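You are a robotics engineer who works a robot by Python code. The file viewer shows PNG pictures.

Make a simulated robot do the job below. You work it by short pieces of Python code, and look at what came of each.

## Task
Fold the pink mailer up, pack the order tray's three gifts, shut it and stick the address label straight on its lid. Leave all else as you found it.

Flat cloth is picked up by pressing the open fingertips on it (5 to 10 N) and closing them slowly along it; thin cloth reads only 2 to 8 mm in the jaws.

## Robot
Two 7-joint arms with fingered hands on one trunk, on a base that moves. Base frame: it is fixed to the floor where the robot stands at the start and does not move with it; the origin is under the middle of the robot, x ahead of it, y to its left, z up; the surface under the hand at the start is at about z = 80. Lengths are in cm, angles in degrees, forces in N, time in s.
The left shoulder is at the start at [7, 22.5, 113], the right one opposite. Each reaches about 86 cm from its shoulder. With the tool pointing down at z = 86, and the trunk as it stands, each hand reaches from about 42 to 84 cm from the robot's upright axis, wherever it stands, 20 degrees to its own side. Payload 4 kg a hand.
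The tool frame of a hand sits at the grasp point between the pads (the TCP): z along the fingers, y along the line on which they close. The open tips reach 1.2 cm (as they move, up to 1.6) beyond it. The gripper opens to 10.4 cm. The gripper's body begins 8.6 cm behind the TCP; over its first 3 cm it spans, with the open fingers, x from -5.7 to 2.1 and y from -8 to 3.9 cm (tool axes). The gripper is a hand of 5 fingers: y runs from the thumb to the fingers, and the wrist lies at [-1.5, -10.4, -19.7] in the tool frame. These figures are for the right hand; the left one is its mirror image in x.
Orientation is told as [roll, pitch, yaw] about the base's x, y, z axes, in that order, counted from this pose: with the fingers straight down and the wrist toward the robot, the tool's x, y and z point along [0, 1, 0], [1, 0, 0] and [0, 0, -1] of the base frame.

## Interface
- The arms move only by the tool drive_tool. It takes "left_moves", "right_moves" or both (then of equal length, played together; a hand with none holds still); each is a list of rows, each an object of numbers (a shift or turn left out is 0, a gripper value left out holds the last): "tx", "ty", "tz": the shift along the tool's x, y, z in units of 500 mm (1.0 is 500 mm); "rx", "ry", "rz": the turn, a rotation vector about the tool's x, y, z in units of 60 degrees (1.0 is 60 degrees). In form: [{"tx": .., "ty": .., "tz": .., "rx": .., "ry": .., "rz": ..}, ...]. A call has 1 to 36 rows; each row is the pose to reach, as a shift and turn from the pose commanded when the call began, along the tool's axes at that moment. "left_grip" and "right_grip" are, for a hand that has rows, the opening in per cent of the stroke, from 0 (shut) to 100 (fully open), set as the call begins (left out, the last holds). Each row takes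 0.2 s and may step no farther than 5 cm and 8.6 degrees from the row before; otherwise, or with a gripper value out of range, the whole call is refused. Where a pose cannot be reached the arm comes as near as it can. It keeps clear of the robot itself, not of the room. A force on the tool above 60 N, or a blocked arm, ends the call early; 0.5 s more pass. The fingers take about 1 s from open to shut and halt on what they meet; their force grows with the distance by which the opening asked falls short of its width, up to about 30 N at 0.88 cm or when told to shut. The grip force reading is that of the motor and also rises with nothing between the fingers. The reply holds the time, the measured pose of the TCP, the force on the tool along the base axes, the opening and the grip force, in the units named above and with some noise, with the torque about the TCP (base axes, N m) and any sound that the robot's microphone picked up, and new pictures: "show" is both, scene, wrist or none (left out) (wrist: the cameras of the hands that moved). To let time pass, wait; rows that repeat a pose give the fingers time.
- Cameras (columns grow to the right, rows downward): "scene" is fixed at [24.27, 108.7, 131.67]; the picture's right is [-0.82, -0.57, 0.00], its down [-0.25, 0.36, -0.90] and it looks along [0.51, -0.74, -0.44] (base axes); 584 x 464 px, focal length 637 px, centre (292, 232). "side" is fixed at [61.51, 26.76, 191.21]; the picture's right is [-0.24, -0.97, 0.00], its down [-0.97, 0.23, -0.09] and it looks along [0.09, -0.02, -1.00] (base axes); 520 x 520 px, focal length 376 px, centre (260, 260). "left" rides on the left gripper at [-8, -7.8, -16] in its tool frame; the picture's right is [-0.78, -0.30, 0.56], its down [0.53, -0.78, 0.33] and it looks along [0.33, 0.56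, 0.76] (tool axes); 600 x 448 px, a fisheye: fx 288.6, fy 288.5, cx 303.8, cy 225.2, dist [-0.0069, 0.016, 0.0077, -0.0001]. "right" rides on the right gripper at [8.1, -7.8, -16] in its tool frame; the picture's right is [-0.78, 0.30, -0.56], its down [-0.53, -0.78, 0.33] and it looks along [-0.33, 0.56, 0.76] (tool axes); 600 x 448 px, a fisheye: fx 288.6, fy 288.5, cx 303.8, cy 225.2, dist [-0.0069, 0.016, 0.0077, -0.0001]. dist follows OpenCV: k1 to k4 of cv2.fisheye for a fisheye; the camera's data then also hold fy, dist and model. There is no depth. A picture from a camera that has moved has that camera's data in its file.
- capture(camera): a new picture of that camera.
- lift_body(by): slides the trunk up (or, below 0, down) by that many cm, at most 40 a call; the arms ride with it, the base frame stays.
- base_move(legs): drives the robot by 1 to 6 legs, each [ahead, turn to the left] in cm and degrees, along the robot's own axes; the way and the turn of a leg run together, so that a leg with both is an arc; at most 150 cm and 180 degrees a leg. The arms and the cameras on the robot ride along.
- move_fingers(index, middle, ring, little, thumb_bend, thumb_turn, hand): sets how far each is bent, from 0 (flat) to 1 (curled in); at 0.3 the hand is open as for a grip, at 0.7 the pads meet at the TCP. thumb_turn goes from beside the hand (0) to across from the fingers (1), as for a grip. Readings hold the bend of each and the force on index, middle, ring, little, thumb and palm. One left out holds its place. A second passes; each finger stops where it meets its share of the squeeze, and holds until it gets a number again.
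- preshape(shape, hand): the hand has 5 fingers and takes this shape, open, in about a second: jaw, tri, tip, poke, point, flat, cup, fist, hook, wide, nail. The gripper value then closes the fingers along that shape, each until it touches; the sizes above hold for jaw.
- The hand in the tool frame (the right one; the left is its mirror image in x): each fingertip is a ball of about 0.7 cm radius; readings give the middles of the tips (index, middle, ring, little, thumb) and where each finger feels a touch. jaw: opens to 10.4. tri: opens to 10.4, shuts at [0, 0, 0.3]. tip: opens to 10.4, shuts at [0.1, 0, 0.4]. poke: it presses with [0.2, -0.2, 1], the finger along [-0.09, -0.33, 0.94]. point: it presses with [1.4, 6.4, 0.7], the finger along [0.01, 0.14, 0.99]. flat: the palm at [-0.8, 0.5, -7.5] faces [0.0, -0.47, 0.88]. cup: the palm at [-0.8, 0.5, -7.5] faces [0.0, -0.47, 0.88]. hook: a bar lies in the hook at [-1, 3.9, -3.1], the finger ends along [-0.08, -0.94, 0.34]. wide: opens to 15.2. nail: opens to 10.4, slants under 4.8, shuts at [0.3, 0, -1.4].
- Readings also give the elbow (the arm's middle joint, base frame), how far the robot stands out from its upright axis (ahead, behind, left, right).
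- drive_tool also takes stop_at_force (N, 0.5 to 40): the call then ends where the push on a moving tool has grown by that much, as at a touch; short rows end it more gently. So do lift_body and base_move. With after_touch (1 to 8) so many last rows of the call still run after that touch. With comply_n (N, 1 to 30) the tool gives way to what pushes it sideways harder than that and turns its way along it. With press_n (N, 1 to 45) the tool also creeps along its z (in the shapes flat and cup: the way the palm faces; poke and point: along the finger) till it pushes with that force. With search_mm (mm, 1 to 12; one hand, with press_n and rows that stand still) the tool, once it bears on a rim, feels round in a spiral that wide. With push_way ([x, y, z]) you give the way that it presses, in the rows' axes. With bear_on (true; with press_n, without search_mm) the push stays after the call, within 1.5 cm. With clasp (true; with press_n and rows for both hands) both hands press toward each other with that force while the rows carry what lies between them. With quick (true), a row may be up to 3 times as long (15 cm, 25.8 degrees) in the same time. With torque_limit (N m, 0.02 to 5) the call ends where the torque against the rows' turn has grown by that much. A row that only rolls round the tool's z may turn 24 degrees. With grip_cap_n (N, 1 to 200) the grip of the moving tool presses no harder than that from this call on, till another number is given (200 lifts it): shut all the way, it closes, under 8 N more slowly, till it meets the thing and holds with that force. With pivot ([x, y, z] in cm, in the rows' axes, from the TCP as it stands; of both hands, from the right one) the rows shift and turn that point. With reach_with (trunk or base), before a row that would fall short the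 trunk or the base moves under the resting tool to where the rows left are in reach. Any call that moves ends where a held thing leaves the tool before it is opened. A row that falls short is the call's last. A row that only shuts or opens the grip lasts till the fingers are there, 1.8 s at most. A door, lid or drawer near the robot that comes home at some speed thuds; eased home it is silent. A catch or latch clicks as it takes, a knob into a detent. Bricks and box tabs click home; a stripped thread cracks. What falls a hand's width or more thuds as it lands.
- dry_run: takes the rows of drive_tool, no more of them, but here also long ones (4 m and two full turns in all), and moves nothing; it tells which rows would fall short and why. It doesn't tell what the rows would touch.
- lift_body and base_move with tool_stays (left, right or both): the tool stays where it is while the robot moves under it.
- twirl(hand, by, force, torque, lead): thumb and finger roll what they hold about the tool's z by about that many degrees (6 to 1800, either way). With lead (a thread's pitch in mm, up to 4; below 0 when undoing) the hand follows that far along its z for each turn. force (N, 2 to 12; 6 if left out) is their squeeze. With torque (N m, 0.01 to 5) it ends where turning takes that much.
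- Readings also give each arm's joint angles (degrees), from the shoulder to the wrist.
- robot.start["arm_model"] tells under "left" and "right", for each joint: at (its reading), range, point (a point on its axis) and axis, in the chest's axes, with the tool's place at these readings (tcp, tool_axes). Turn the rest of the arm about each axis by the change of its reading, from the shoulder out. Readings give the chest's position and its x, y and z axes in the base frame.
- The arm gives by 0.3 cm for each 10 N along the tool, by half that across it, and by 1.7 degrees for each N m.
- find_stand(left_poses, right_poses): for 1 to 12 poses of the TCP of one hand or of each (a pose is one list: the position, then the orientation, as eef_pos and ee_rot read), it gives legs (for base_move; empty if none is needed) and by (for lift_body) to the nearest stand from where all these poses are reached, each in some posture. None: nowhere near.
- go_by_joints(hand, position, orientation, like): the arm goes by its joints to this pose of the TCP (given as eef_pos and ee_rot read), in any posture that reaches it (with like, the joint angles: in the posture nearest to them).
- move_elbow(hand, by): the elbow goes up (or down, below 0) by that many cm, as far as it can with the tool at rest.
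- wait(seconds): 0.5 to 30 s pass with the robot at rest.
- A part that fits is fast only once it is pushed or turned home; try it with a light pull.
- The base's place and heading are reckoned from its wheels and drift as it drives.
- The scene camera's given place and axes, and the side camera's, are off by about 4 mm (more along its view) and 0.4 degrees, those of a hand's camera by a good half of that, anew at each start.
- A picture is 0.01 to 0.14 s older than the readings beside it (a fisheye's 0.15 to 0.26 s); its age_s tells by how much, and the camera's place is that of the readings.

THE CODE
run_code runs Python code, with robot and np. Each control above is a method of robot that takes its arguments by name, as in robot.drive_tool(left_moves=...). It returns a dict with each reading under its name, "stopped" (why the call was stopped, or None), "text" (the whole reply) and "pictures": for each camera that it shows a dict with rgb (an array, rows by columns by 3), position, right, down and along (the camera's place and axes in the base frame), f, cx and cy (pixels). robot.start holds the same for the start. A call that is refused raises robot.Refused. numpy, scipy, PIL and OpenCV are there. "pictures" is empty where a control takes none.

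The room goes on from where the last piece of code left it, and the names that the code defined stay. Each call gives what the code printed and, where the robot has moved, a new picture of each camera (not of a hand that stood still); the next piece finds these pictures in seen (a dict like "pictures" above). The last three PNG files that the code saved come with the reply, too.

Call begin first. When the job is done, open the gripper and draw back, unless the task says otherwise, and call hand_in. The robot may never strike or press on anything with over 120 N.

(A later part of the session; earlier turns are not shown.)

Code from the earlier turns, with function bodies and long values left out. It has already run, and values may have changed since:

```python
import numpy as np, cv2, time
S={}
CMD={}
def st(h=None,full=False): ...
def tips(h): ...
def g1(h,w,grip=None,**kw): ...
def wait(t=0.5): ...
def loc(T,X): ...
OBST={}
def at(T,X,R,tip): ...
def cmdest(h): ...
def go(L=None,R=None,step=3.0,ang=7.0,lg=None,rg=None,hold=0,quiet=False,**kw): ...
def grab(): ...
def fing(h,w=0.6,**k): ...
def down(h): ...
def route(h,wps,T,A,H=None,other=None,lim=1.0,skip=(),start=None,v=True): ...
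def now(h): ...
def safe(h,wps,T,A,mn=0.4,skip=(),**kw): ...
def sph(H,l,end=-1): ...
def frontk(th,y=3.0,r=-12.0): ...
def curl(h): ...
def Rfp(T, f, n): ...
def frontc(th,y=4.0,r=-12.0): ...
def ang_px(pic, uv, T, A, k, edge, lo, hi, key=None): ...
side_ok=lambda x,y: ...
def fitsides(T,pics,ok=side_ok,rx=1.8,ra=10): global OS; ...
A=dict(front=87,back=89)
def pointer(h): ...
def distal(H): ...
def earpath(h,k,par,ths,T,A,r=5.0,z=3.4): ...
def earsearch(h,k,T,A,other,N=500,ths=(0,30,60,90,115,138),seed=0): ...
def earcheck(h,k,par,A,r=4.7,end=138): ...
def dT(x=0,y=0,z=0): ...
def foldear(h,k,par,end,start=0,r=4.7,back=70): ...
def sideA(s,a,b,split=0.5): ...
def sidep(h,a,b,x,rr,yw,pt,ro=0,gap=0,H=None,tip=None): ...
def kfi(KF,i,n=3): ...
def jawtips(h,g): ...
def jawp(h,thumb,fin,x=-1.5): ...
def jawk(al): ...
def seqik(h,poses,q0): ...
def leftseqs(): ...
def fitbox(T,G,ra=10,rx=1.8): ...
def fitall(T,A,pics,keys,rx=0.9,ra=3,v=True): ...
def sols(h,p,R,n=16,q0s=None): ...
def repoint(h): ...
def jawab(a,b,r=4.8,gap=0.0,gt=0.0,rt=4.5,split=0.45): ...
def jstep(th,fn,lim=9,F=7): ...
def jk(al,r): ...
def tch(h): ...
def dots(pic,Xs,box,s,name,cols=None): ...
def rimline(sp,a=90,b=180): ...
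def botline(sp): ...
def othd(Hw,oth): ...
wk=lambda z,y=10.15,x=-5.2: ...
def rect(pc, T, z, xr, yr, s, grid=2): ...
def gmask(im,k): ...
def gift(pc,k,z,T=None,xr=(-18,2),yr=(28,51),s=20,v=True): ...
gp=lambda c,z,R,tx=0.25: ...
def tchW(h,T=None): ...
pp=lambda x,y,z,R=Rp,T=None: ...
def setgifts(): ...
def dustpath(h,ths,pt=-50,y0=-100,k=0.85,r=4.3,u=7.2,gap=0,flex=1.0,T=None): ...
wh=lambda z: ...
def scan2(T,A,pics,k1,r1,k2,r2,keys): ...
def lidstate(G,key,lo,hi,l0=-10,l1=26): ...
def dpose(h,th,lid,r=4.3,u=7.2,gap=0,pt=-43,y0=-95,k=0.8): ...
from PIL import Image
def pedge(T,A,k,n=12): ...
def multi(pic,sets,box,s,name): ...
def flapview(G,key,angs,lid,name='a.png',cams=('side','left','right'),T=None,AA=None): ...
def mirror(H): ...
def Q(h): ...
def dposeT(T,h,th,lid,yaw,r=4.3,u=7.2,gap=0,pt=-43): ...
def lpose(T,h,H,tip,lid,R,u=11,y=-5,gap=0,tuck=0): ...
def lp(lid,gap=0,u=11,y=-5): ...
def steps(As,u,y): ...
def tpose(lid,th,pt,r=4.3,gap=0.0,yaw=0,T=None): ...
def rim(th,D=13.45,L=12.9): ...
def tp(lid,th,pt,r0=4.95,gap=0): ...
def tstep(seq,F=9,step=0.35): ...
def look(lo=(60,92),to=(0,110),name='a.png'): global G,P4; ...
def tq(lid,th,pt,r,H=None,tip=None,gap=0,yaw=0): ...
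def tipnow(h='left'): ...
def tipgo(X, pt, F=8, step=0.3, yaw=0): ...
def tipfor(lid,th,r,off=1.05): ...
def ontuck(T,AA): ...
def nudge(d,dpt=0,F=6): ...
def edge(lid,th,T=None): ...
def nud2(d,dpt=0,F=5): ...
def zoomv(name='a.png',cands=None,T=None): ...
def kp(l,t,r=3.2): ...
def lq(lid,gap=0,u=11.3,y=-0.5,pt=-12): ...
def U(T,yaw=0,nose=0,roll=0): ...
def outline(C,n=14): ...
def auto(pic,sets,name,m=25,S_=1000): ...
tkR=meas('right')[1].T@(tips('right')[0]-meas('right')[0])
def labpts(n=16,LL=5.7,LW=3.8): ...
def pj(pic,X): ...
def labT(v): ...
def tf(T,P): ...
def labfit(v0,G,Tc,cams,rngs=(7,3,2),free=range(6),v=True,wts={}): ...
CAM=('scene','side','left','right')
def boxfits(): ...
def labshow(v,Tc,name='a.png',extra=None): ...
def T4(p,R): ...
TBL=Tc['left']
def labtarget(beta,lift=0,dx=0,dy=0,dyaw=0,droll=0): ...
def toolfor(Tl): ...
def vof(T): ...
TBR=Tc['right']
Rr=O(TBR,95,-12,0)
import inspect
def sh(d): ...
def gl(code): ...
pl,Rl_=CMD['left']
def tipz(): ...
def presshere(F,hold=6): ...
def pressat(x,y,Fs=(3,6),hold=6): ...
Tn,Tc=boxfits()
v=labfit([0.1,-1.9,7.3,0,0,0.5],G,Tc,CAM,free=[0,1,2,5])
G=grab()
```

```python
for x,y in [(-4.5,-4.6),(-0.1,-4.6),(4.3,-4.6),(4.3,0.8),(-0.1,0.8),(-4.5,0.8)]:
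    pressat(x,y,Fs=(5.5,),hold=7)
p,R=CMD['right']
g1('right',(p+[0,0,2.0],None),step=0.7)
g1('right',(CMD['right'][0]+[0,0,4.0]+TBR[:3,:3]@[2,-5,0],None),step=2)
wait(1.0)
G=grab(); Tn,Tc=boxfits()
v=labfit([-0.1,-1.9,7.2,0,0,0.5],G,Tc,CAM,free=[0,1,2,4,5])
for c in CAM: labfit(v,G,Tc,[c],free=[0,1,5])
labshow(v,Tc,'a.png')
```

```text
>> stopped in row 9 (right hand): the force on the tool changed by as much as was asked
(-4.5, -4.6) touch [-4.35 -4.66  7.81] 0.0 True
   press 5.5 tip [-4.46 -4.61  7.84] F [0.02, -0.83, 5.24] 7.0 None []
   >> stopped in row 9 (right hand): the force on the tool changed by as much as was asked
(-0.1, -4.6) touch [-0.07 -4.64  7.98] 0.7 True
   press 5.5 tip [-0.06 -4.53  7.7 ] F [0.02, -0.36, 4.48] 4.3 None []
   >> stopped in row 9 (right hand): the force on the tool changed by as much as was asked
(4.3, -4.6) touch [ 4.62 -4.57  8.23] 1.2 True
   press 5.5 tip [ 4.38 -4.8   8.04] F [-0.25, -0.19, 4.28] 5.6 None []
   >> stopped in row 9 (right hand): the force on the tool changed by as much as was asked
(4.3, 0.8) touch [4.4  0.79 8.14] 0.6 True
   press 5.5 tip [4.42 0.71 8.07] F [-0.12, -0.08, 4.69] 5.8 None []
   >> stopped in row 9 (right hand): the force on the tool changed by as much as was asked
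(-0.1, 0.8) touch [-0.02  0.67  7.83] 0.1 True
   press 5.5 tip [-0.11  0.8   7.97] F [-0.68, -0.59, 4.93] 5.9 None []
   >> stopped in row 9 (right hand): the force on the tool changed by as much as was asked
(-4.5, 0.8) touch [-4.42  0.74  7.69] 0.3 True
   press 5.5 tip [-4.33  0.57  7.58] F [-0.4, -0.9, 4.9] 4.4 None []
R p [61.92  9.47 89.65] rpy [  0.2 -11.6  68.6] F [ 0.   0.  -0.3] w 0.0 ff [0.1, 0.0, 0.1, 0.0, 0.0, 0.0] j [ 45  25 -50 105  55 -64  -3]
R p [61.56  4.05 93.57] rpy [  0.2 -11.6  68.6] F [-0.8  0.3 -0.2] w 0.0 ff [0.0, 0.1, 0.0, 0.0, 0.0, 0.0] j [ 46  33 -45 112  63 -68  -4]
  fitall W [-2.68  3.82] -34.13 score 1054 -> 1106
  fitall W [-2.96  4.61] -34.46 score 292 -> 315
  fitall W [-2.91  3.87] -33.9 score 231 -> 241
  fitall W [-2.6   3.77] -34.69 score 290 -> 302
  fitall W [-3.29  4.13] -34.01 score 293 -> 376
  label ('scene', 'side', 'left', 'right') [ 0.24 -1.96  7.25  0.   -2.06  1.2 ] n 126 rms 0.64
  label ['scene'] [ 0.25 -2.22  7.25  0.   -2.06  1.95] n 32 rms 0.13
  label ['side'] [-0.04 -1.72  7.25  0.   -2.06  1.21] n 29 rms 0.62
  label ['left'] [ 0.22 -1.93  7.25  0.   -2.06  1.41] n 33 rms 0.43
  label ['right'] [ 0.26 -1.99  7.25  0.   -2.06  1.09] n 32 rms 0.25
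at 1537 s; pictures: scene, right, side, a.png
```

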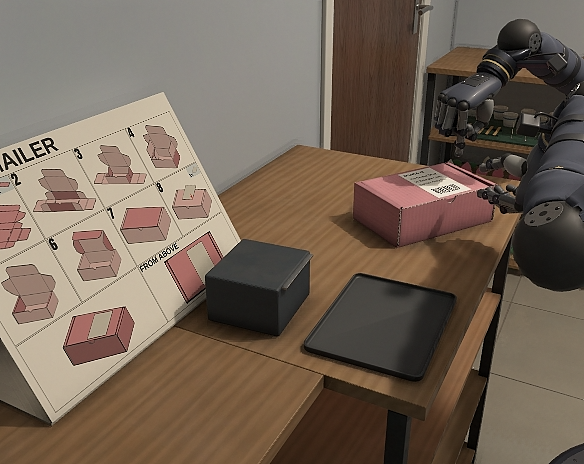

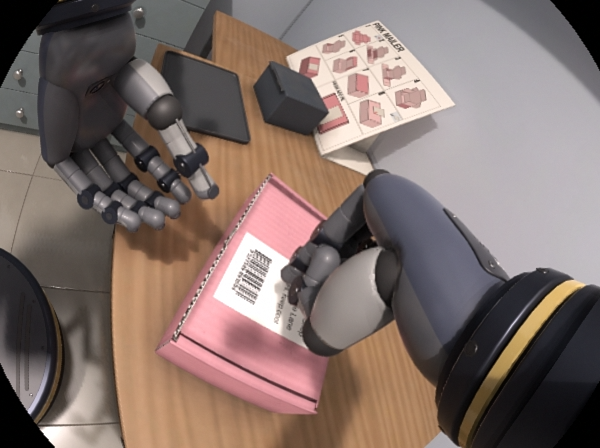

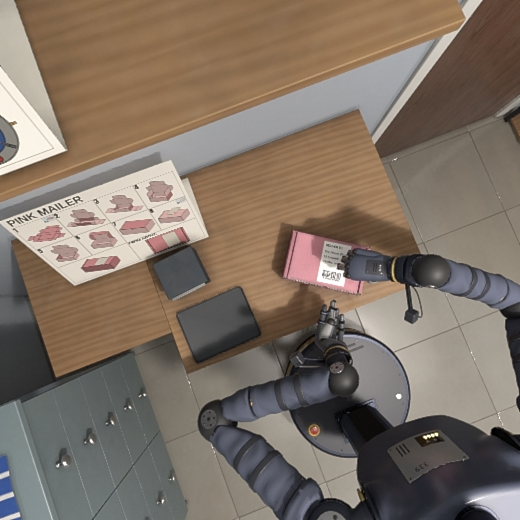

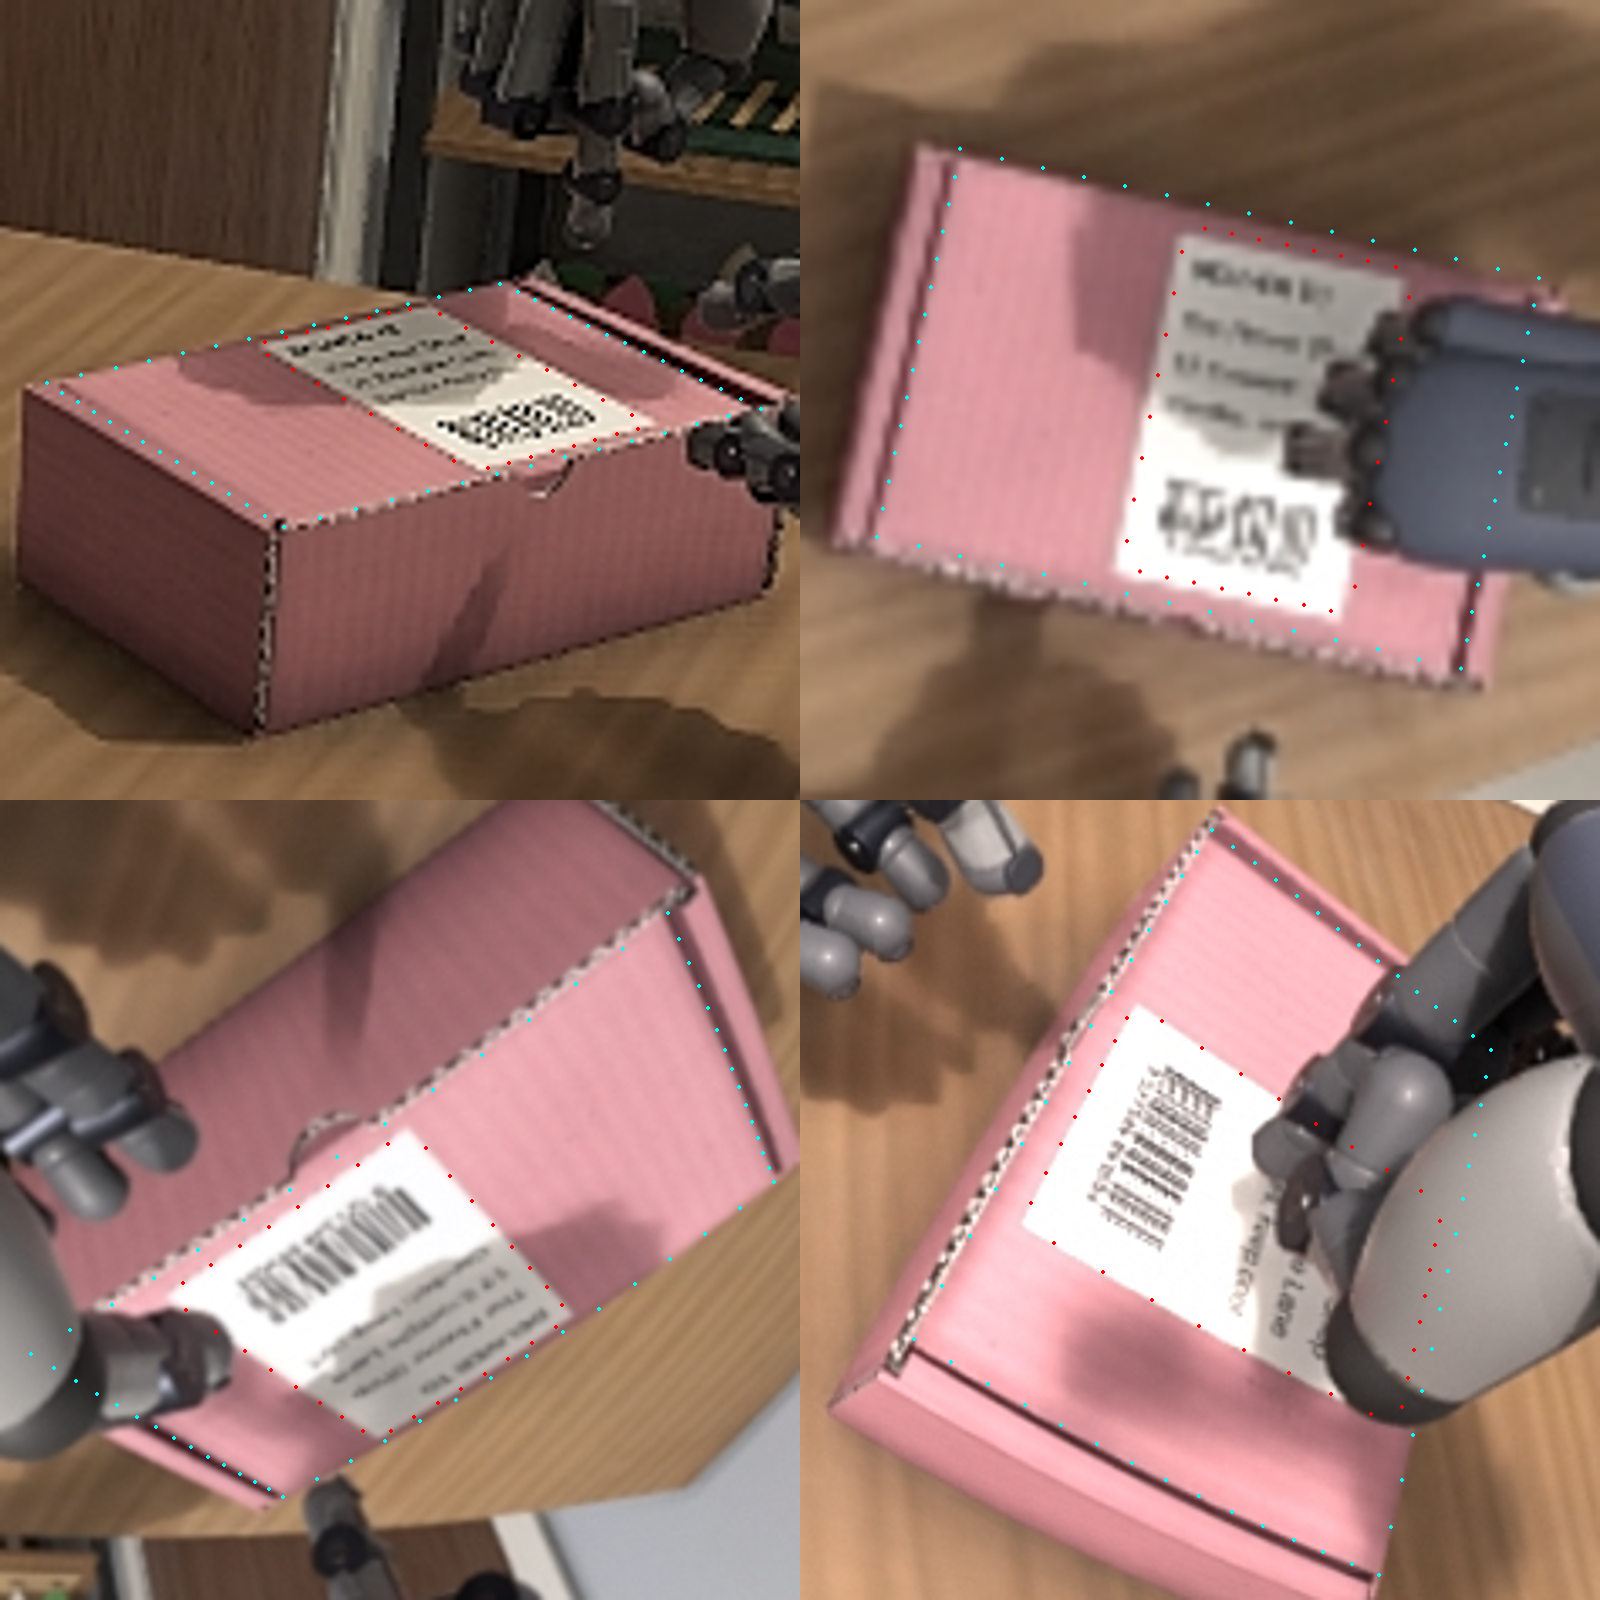

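```python
A['lid']=92
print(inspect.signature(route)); 
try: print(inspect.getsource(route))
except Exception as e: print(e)
pl,Rl_=CMD['left']
print(np.array([loc(TBL,t) for t in tips('left')]).round(2), loc(TBL,pl))
Hn=now('left'); print(type(Hn), (len(Hn), Hn[0]) if not isinstance(Hn,dict) else list(Hn.items())[:2])
print(OBST)
```

```text
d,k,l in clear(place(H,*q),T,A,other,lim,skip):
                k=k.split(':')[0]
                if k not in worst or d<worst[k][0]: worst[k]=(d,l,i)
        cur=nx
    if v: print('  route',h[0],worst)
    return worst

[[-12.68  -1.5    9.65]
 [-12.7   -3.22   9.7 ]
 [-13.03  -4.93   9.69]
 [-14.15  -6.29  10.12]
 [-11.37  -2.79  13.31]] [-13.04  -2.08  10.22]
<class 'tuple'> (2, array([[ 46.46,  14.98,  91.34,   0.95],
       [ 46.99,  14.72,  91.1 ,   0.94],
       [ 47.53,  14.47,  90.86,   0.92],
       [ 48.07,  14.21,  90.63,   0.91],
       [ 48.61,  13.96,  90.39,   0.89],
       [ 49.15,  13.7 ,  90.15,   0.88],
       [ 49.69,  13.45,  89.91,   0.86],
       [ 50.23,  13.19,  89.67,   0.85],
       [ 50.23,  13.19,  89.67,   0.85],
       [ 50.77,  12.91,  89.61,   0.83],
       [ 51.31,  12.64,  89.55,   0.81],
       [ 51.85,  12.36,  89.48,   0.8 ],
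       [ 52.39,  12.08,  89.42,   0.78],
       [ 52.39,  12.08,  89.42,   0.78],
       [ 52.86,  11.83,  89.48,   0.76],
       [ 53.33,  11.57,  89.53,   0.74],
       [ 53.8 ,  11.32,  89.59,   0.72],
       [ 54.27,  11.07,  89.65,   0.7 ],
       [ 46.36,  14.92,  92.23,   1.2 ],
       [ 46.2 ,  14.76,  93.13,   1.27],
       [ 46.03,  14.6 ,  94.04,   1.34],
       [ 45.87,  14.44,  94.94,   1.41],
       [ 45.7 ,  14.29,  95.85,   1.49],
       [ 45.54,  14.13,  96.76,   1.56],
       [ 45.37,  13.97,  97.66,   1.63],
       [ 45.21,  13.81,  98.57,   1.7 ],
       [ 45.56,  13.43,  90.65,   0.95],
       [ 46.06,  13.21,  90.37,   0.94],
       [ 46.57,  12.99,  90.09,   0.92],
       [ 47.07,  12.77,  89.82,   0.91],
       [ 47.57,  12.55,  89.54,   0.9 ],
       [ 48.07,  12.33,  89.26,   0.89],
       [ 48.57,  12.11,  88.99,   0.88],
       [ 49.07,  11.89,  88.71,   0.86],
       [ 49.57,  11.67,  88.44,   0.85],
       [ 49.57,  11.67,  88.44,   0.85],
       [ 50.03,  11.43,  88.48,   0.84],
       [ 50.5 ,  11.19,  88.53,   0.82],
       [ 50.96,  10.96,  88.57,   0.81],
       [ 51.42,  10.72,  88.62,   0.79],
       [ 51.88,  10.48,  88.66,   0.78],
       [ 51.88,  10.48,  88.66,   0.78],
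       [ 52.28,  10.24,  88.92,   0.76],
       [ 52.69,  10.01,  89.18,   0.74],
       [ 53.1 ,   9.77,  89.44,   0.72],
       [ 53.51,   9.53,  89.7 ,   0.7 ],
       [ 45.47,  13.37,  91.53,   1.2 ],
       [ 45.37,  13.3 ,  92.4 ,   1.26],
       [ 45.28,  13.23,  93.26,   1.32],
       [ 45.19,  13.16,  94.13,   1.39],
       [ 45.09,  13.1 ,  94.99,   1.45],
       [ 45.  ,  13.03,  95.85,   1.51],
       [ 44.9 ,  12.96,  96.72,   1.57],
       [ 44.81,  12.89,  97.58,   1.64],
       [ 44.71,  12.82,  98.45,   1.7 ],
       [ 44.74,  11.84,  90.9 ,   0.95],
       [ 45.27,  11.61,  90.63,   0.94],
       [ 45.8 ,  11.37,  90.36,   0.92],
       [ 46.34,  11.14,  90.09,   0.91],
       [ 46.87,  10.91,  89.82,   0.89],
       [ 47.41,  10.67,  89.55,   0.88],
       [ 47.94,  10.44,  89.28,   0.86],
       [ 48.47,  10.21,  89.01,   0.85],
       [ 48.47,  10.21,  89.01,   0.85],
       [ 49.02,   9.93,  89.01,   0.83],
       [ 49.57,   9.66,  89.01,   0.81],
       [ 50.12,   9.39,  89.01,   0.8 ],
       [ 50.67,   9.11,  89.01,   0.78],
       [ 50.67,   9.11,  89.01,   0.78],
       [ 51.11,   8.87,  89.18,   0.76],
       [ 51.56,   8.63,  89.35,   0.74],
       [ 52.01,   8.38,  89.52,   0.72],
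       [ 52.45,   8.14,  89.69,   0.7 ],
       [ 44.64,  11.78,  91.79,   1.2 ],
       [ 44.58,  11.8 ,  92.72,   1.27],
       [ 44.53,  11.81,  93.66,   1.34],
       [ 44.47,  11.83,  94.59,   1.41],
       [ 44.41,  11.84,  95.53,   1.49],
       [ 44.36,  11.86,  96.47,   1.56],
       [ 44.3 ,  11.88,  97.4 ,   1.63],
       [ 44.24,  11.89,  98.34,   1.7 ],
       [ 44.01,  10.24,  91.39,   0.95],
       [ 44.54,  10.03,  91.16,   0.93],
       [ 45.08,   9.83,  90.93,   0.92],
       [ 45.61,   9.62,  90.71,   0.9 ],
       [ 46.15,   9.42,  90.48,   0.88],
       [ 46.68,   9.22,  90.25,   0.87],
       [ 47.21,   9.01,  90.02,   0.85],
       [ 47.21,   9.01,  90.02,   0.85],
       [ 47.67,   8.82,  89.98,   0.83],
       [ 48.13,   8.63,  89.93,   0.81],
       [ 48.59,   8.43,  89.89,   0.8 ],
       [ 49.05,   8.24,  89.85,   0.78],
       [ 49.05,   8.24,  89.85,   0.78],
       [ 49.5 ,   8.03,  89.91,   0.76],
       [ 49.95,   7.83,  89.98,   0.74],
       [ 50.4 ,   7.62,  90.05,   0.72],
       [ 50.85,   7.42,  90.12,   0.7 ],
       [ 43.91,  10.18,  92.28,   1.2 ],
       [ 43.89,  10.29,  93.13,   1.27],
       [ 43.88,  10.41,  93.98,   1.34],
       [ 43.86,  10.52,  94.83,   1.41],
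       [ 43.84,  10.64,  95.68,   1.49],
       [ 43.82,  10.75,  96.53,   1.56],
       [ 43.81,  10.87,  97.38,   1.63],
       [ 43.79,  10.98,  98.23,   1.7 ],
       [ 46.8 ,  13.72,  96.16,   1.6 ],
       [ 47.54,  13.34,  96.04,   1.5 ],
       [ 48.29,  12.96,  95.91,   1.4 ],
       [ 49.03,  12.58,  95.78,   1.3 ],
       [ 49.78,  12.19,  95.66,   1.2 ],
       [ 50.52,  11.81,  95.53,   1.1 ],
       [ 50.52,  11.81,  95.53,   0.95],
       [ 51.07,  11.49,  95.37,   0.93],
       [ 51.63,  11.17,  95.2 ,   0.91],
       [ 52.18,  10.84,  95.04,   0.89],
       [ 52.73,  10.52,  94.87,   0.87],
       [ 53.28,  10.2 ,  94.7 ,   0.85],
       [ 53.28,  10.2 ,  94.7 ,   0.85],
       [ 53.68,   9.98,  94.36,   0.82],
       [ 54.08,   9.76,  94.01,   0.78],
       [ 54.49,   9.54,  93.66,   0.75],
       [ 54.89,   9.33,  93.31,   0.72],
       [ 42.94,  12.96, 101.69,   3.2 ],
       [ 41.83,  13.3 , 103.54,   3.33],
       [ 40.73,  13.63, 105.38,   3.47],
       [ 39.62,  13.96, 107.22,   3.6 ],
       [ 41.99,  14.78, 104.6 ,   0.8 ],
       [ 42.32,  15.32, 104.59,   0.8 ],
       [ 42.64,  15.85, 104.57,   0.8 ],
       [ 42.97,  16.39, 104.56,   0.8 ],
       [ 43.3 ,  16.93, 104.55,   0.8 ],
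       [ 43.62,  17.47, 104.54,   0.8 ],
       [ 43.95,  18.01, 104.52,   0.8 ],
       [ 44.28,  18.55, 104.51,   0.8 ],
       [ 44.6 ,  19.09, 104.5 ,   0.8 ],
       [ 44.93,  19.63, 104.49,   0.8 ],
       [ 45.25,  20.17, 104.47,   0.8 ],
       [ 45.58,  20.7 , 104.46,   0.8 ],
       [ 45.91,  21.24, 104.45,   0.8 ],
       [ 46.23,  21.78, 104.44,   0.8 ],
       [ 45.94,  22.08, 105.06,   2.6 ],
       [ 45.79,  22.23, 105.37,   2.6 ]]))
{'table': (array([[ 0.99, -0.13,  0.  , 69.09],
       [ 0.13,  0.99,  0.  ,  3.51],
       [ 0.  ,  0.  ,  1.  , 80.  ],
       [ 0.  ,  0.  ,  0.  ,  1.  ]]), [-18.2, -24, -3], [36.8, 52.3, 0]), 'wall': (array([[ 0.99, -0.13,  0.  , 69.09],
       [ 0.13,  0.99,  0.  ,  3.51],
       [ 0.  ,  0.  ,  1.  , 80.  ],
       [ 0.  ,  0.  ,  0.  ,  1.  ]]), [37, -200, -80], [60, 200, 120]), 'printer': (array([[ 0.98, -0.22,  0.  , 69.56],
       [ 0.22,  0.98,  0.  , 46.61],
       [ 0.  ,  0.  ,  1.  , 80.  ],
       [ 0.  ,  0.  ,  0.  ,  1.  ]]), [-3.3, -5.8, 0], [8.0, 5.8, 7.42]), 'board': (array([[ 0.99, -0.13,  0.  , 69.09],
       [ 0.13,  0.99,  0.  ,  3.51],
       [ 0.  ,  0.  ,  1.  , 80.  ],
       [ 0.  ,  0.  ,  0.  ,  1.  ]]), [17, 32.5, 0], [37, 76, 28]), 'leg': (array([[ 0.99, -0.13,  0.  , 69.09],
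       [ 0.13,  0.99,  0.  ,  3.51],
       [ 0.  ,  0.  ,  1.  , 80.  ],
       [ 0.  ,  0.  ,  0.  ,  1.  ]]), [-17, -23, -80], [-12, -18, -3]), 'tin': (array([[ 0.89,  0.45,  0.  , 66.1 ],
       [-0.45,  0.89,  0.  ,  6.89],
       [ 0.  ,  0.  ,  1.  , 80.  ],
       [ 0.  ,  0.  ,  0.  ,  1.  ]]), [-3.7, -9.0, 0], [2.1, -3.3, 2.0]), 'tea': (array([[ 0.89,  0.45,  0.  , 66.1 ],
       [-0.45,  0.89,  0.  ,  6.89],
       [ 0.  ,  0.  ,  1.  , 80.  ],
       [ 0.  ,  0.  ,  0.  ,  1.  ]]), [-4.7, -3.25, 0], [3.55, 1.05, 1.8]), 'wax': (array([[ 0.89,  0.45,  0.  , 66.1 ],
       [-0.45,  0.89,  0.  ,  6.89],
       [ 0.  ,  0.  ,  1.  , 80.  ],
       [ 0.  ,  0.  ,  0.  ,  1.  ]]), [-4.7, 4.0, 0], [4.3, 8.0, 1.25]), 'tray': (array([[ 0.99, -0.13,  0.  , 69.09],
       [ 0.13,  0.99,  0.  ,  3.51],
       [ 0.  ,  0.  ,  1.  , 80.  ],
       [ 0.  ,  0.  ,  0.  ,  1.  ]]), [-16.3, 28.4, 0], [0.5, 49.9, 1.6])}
at 1537 s; pictures: none, as the robot has not moved
```

```python
fing('left',thumb_bend=0.35)
pl,Rl_=CMD['left']
def shl(d): return (pl+TBL[:3,:3]@np.array(d,float),Rl_)
r=safe('right',[at(TBR,(2.0,-4.3,12.5),Rr,tkR),at(TBR,(2.0,-4.3,9.4),Rr,tkR)],TBR,A,0.4,step=2)
r=safe('left',[shl((1.5,-1.9,-4.4)),shl((4.2,-1.9,-4.4))],TBL,A,0.3,step=1.2)
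print(np.array([loc(TBL,t) for t in tips('left')]).round(2))
G=grab(); labshow(v,Tc,'a.png')
```

```text
route r {}
R p [65.56  2.14 89.53] rpy [ -0.1 -12.   68.8] F [ 0.   0.9 -0.6] w 0.0 ff [0.1, 0.0, 0.1, 0.1, 0.0, 0.0] j [ 44  33 -45 103  66 -62 -15]
  route l {}
L p [56.61  7.11 85.73] rpy [-15.3  66.4 139.3] F [0.7 0.1 0. ] w 4.66 ff [0.0, 0.0, 0.0, 0.0, 0.1, 0.0] j [  50   28  -79  124   28  -88 -129]
[[ -8.57  -3.38   5.13]
 [ -8.58  -5.1    5.18]
 [ -8.91  -6.81   5.18]
 [-10.03  -8.17   5.6 ]
 [ -6.5   -5.25  10.77]]
at 1542 s; pictures: scene, right, left, side, a.png
```

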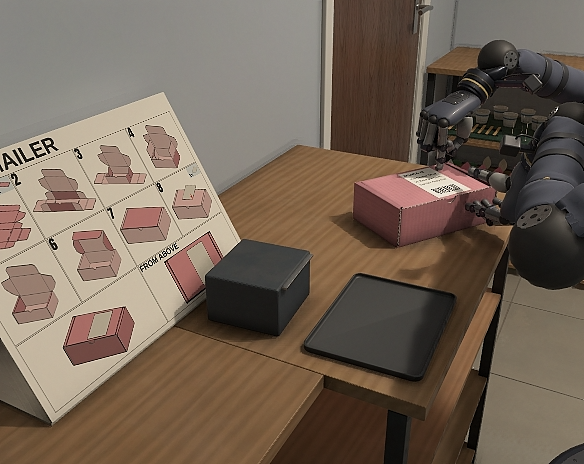

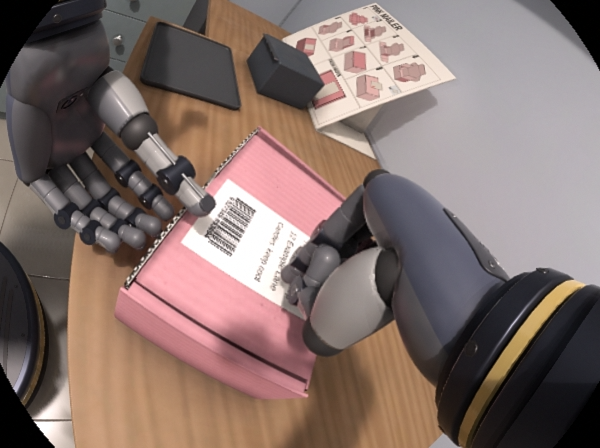

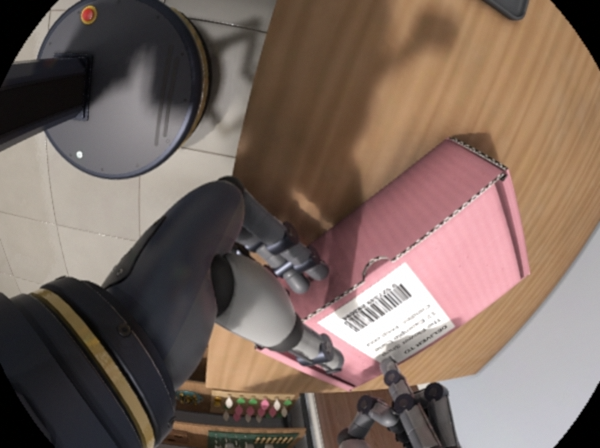

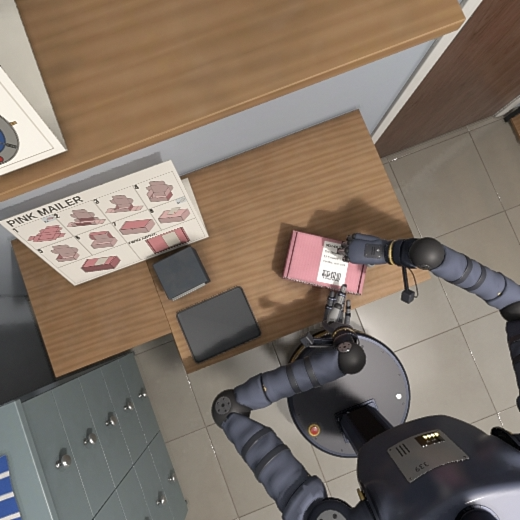

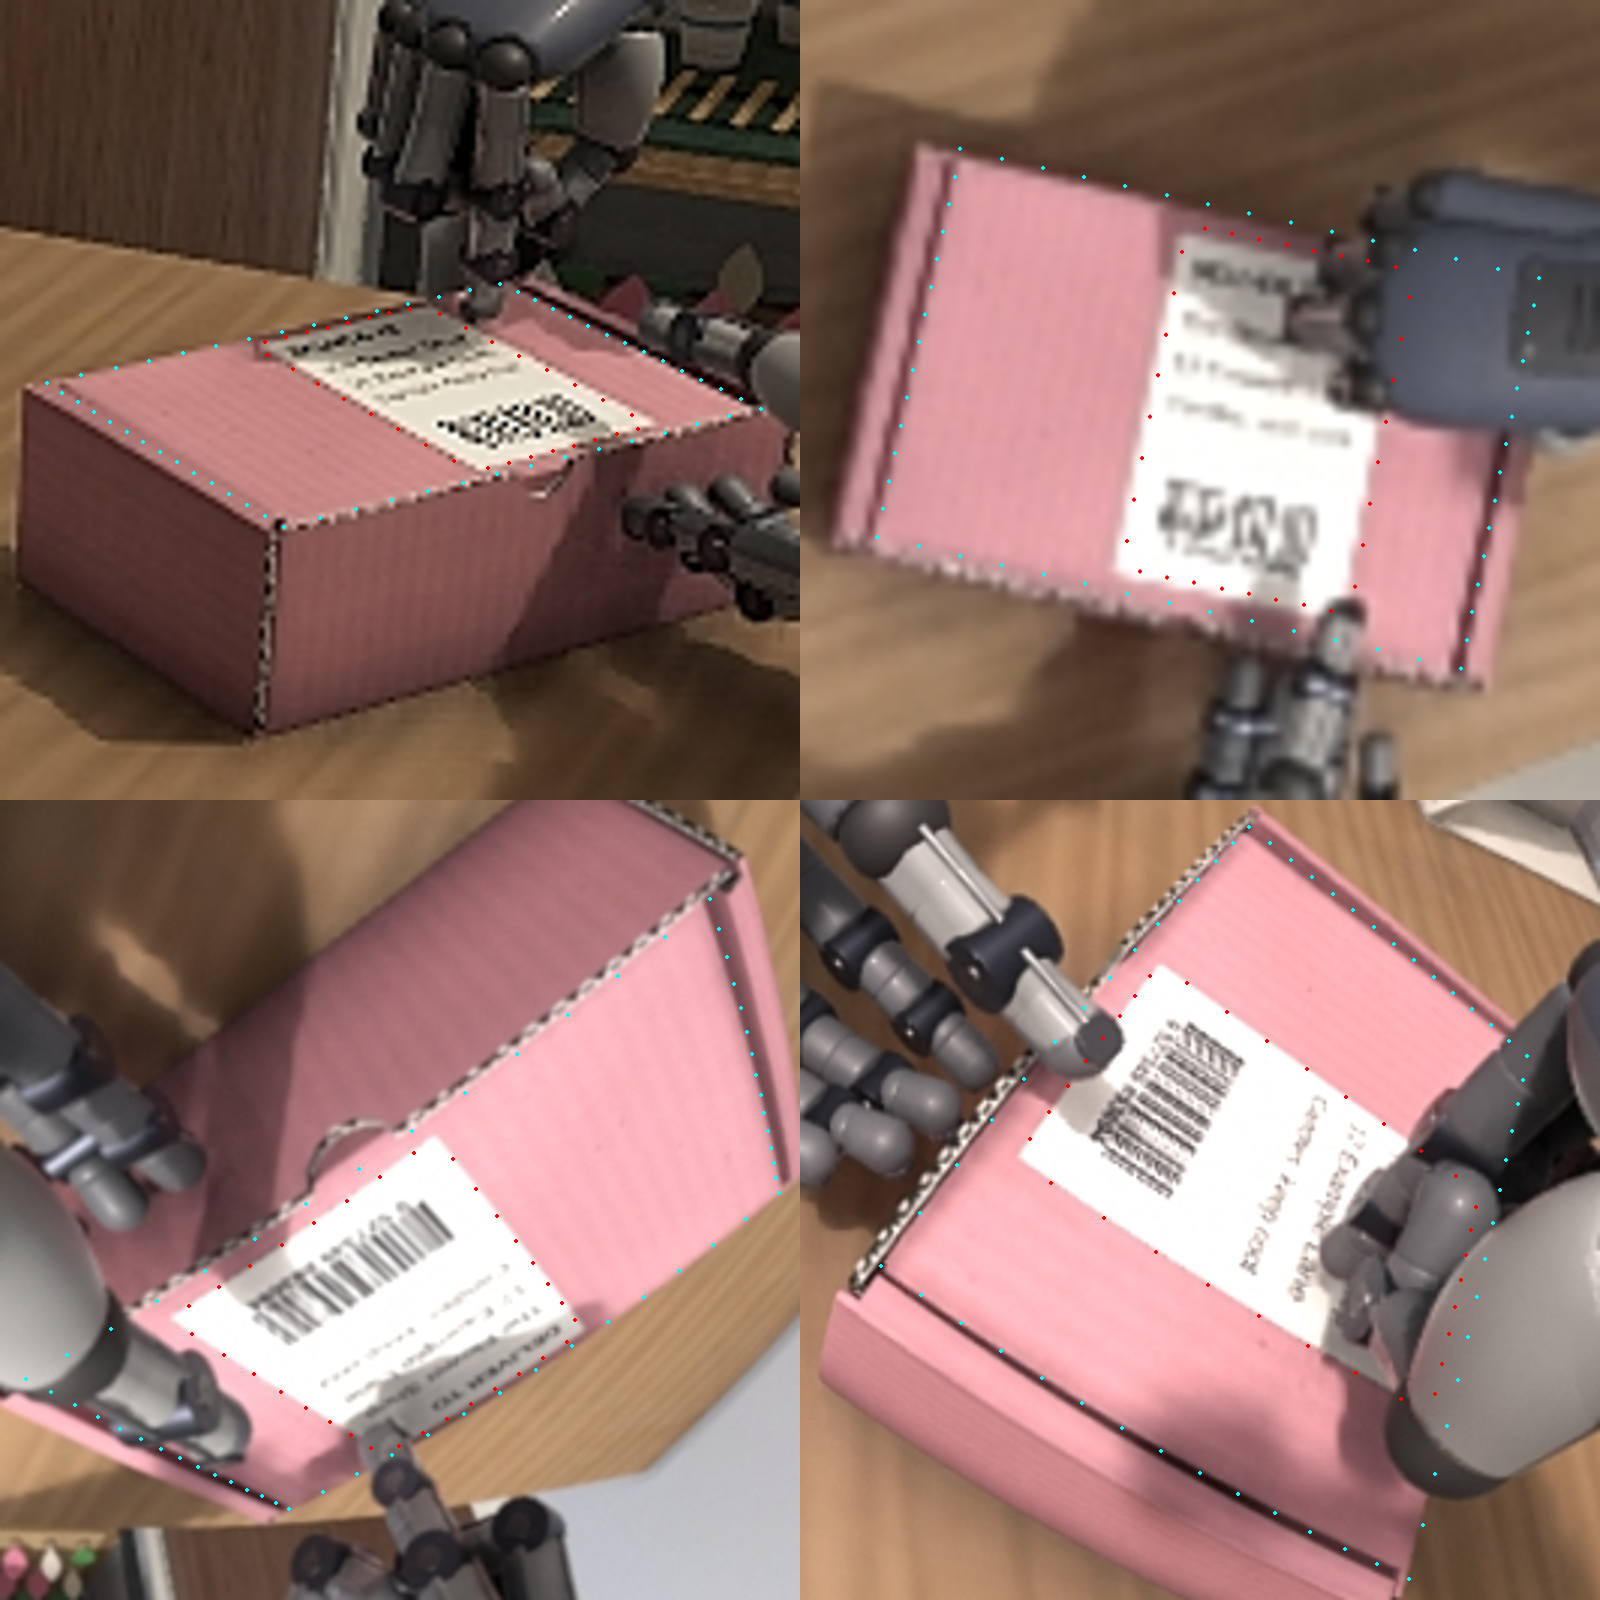

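```python
g1('left',shl((4.4,-1.0,-4.6)),step=0.6,quiet=True)
pressat(2.0,-2.6,Fs=(3,))
for k in range(8):
    r=g1('left',shl((4.6+0.15*k,-1.0,-4.6)),step=0.15,quiet=True)
    ffL=S['left_finger forces']; print(k,loc(TBL,tips('left')[0]).round(2),ffL,S['left_touch'][:3])
    if max(ffL[:3])>=0.3: break
st('right')
G0=grab(); G=G0; labshow(v,Tc,'a.png')
```

```text
>> stopped in row 10 (right hand): the force on the tool changed by as much as was asked
(2.0, -2.6) touch [ 2.06 -2.72  8.02] 0.6 True
   press 3 tip [ 2.02 -2.72  8.03] F [0.06, -0.34, 3.25] 2.6 None []
0 [-8.18 -2.36  5.18] [0.0, 2.2, 0.0, 0.0, 0.1, 0.0] [None, [0.8, 0.05, 1.22], None]
R p [66.15  3.71 88.24] rpy [ -0.1 -12.   68.7] F [1.4 0.7 1.8] w 0.0 ff [2.4, 0.1, 0.0, 0.1, 0.0, 0.0] j [ 44  31 -46 100  65 -61 -16]
at 1550 s; pictures: scene, right, left, side, a.png
```

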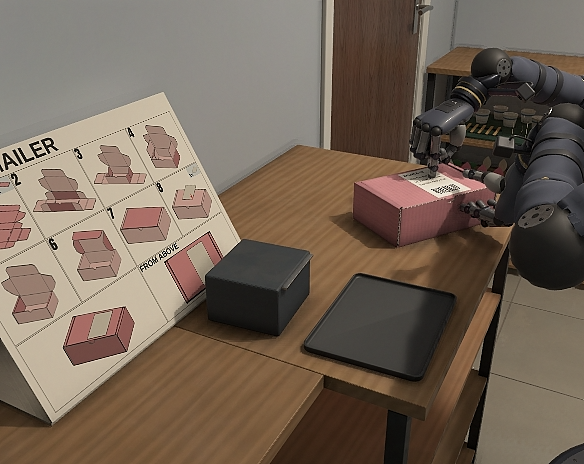

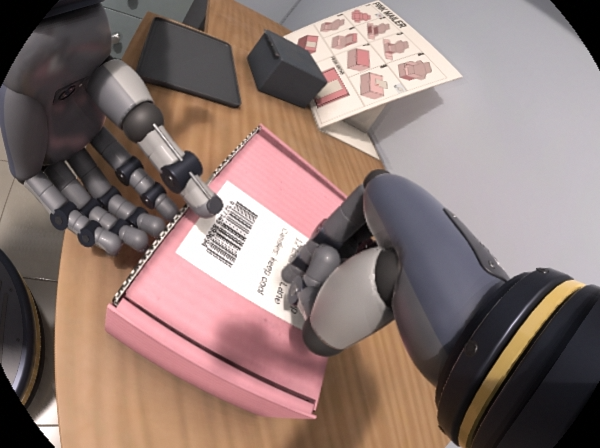

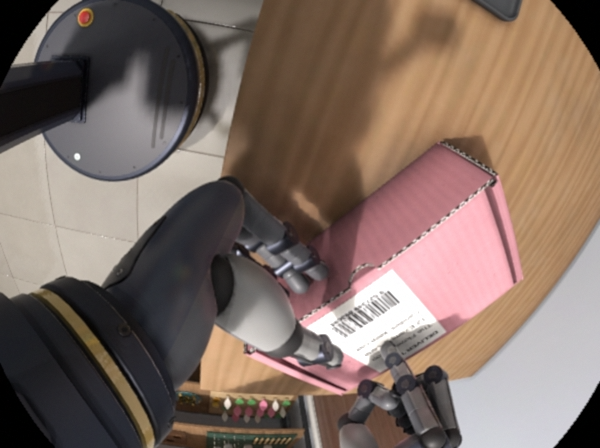

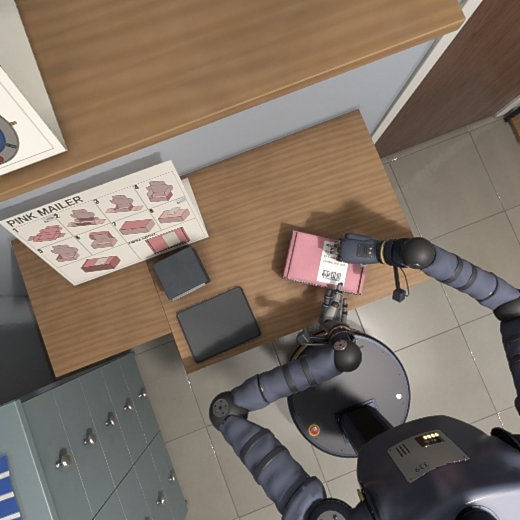

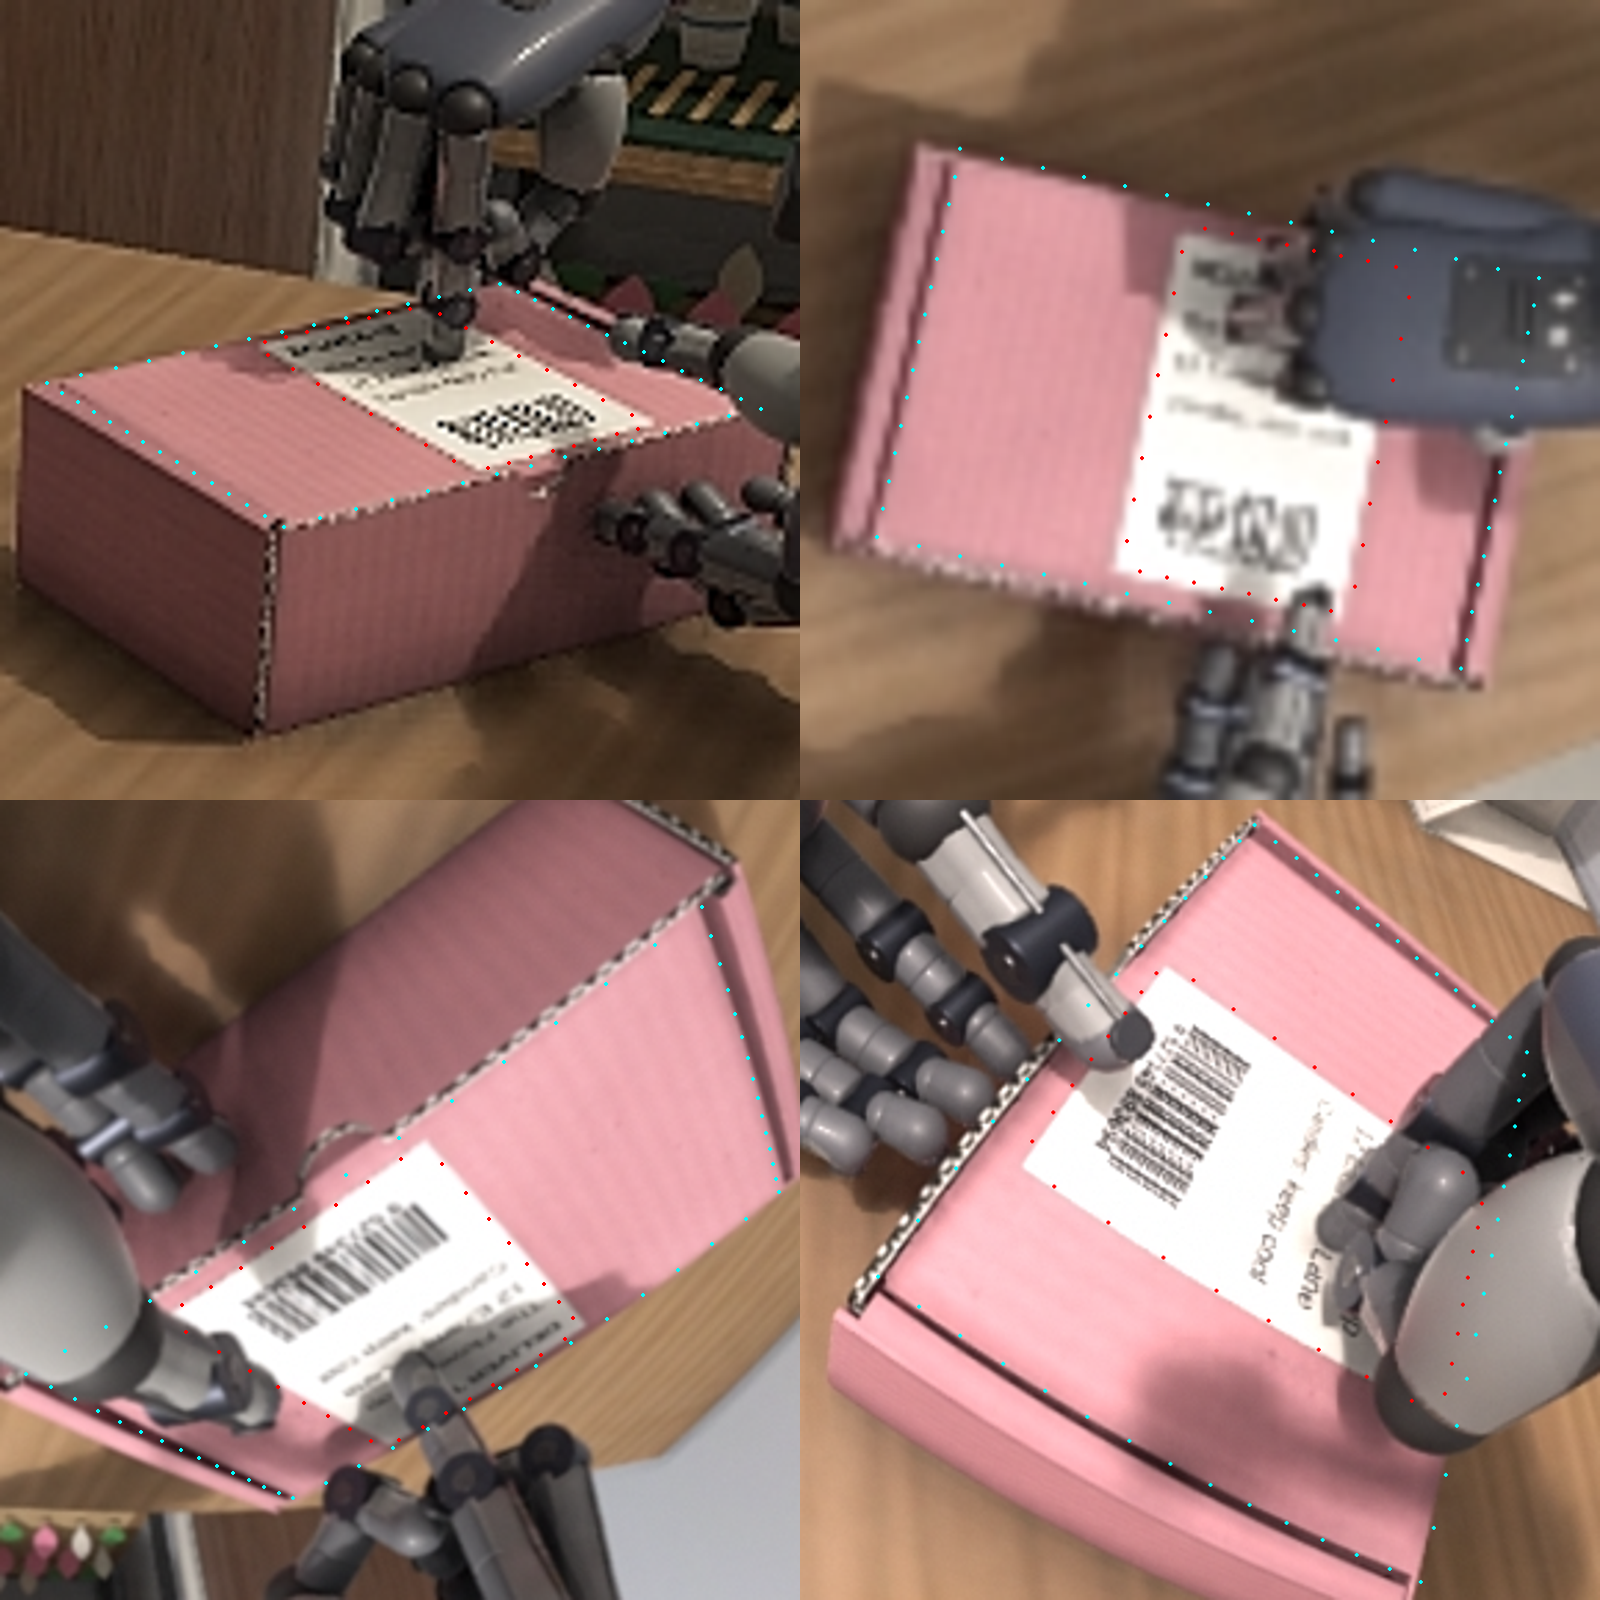

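```python
p,R=CMD['right']
r=go(R=(p+TBR[:3,:3]@[-0.5,0,0],None),step=0.1,hold=2,press_n=3,push_way=down('right'))
print(tipz(),S.get('right_mean force'),S['left_finger forces'])
G1=grab()
def pair(Ga,Gb,name):
    o=Image.new('RGB',(1800,1200))
    for i,(c,box) in enumerate((('left',(290,250,450,410)),('side',(305,225,365,295)),('right',(165,160,325,320)))):
        for j,g in enumerate((Ga,Gb)):
            o.paste(Image.fromarray(g[c]['rgb']).crop(box).resize((600,600),Image.BICUBIC),(600*i,600*j))
    o.save(name)
pair(G0,G1,'a.png')
for g in (G0,G1): labfit(v,g,Tc,['left'],free=[0,1,5]); labfit(v,g,Tc,['side'],free=[0,1,5]); labfit(v,g,Tc,['scene'],free=[0,1,5])
```

```text
R p [65.65  3.91 88.25] rpy [ -0.1 -12.1  68.8] F [ 0.5 -0.4  1.8] w 0.0 ff [2.3, 0.0, 0.0, 0.0, 0.1, 0.0] j [ 43  31 -46 100  64 -61 -15]
[ 1.47 -2.64  7.95] [0.58, -0.35, 2.64] [0.1, 1.5, 0.0, 0.1, 0.0, 0.0]
  label ['left'] [ 0.22 -1.82  7.25  0.   -2.06  1.66] n 35 rms 0.52
  label ['side'] [ 0.07 -1.71  7.25  0.   -2.06  1.81] n 33 rms 0.66
  label ['scene'] [ 0.28 -2.2   7.25  0.   -2.06  1.78] n 37 rms 0.13
  label ['left'] [ 0.22 -1.8   7.25  0.   -2.06  1.55] n 34 rms 0.6
  label ['side'] [ 0.18 -1.6   7.25  0.   -2.06  3.72] n 31 rms 0.82
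  label ['scene'] [ 0.33 -2.18  7.25  0.   -2.06  1.72] n 34 rms 0.13
at 1551 s; pictures: scene, right, side, a.png
```

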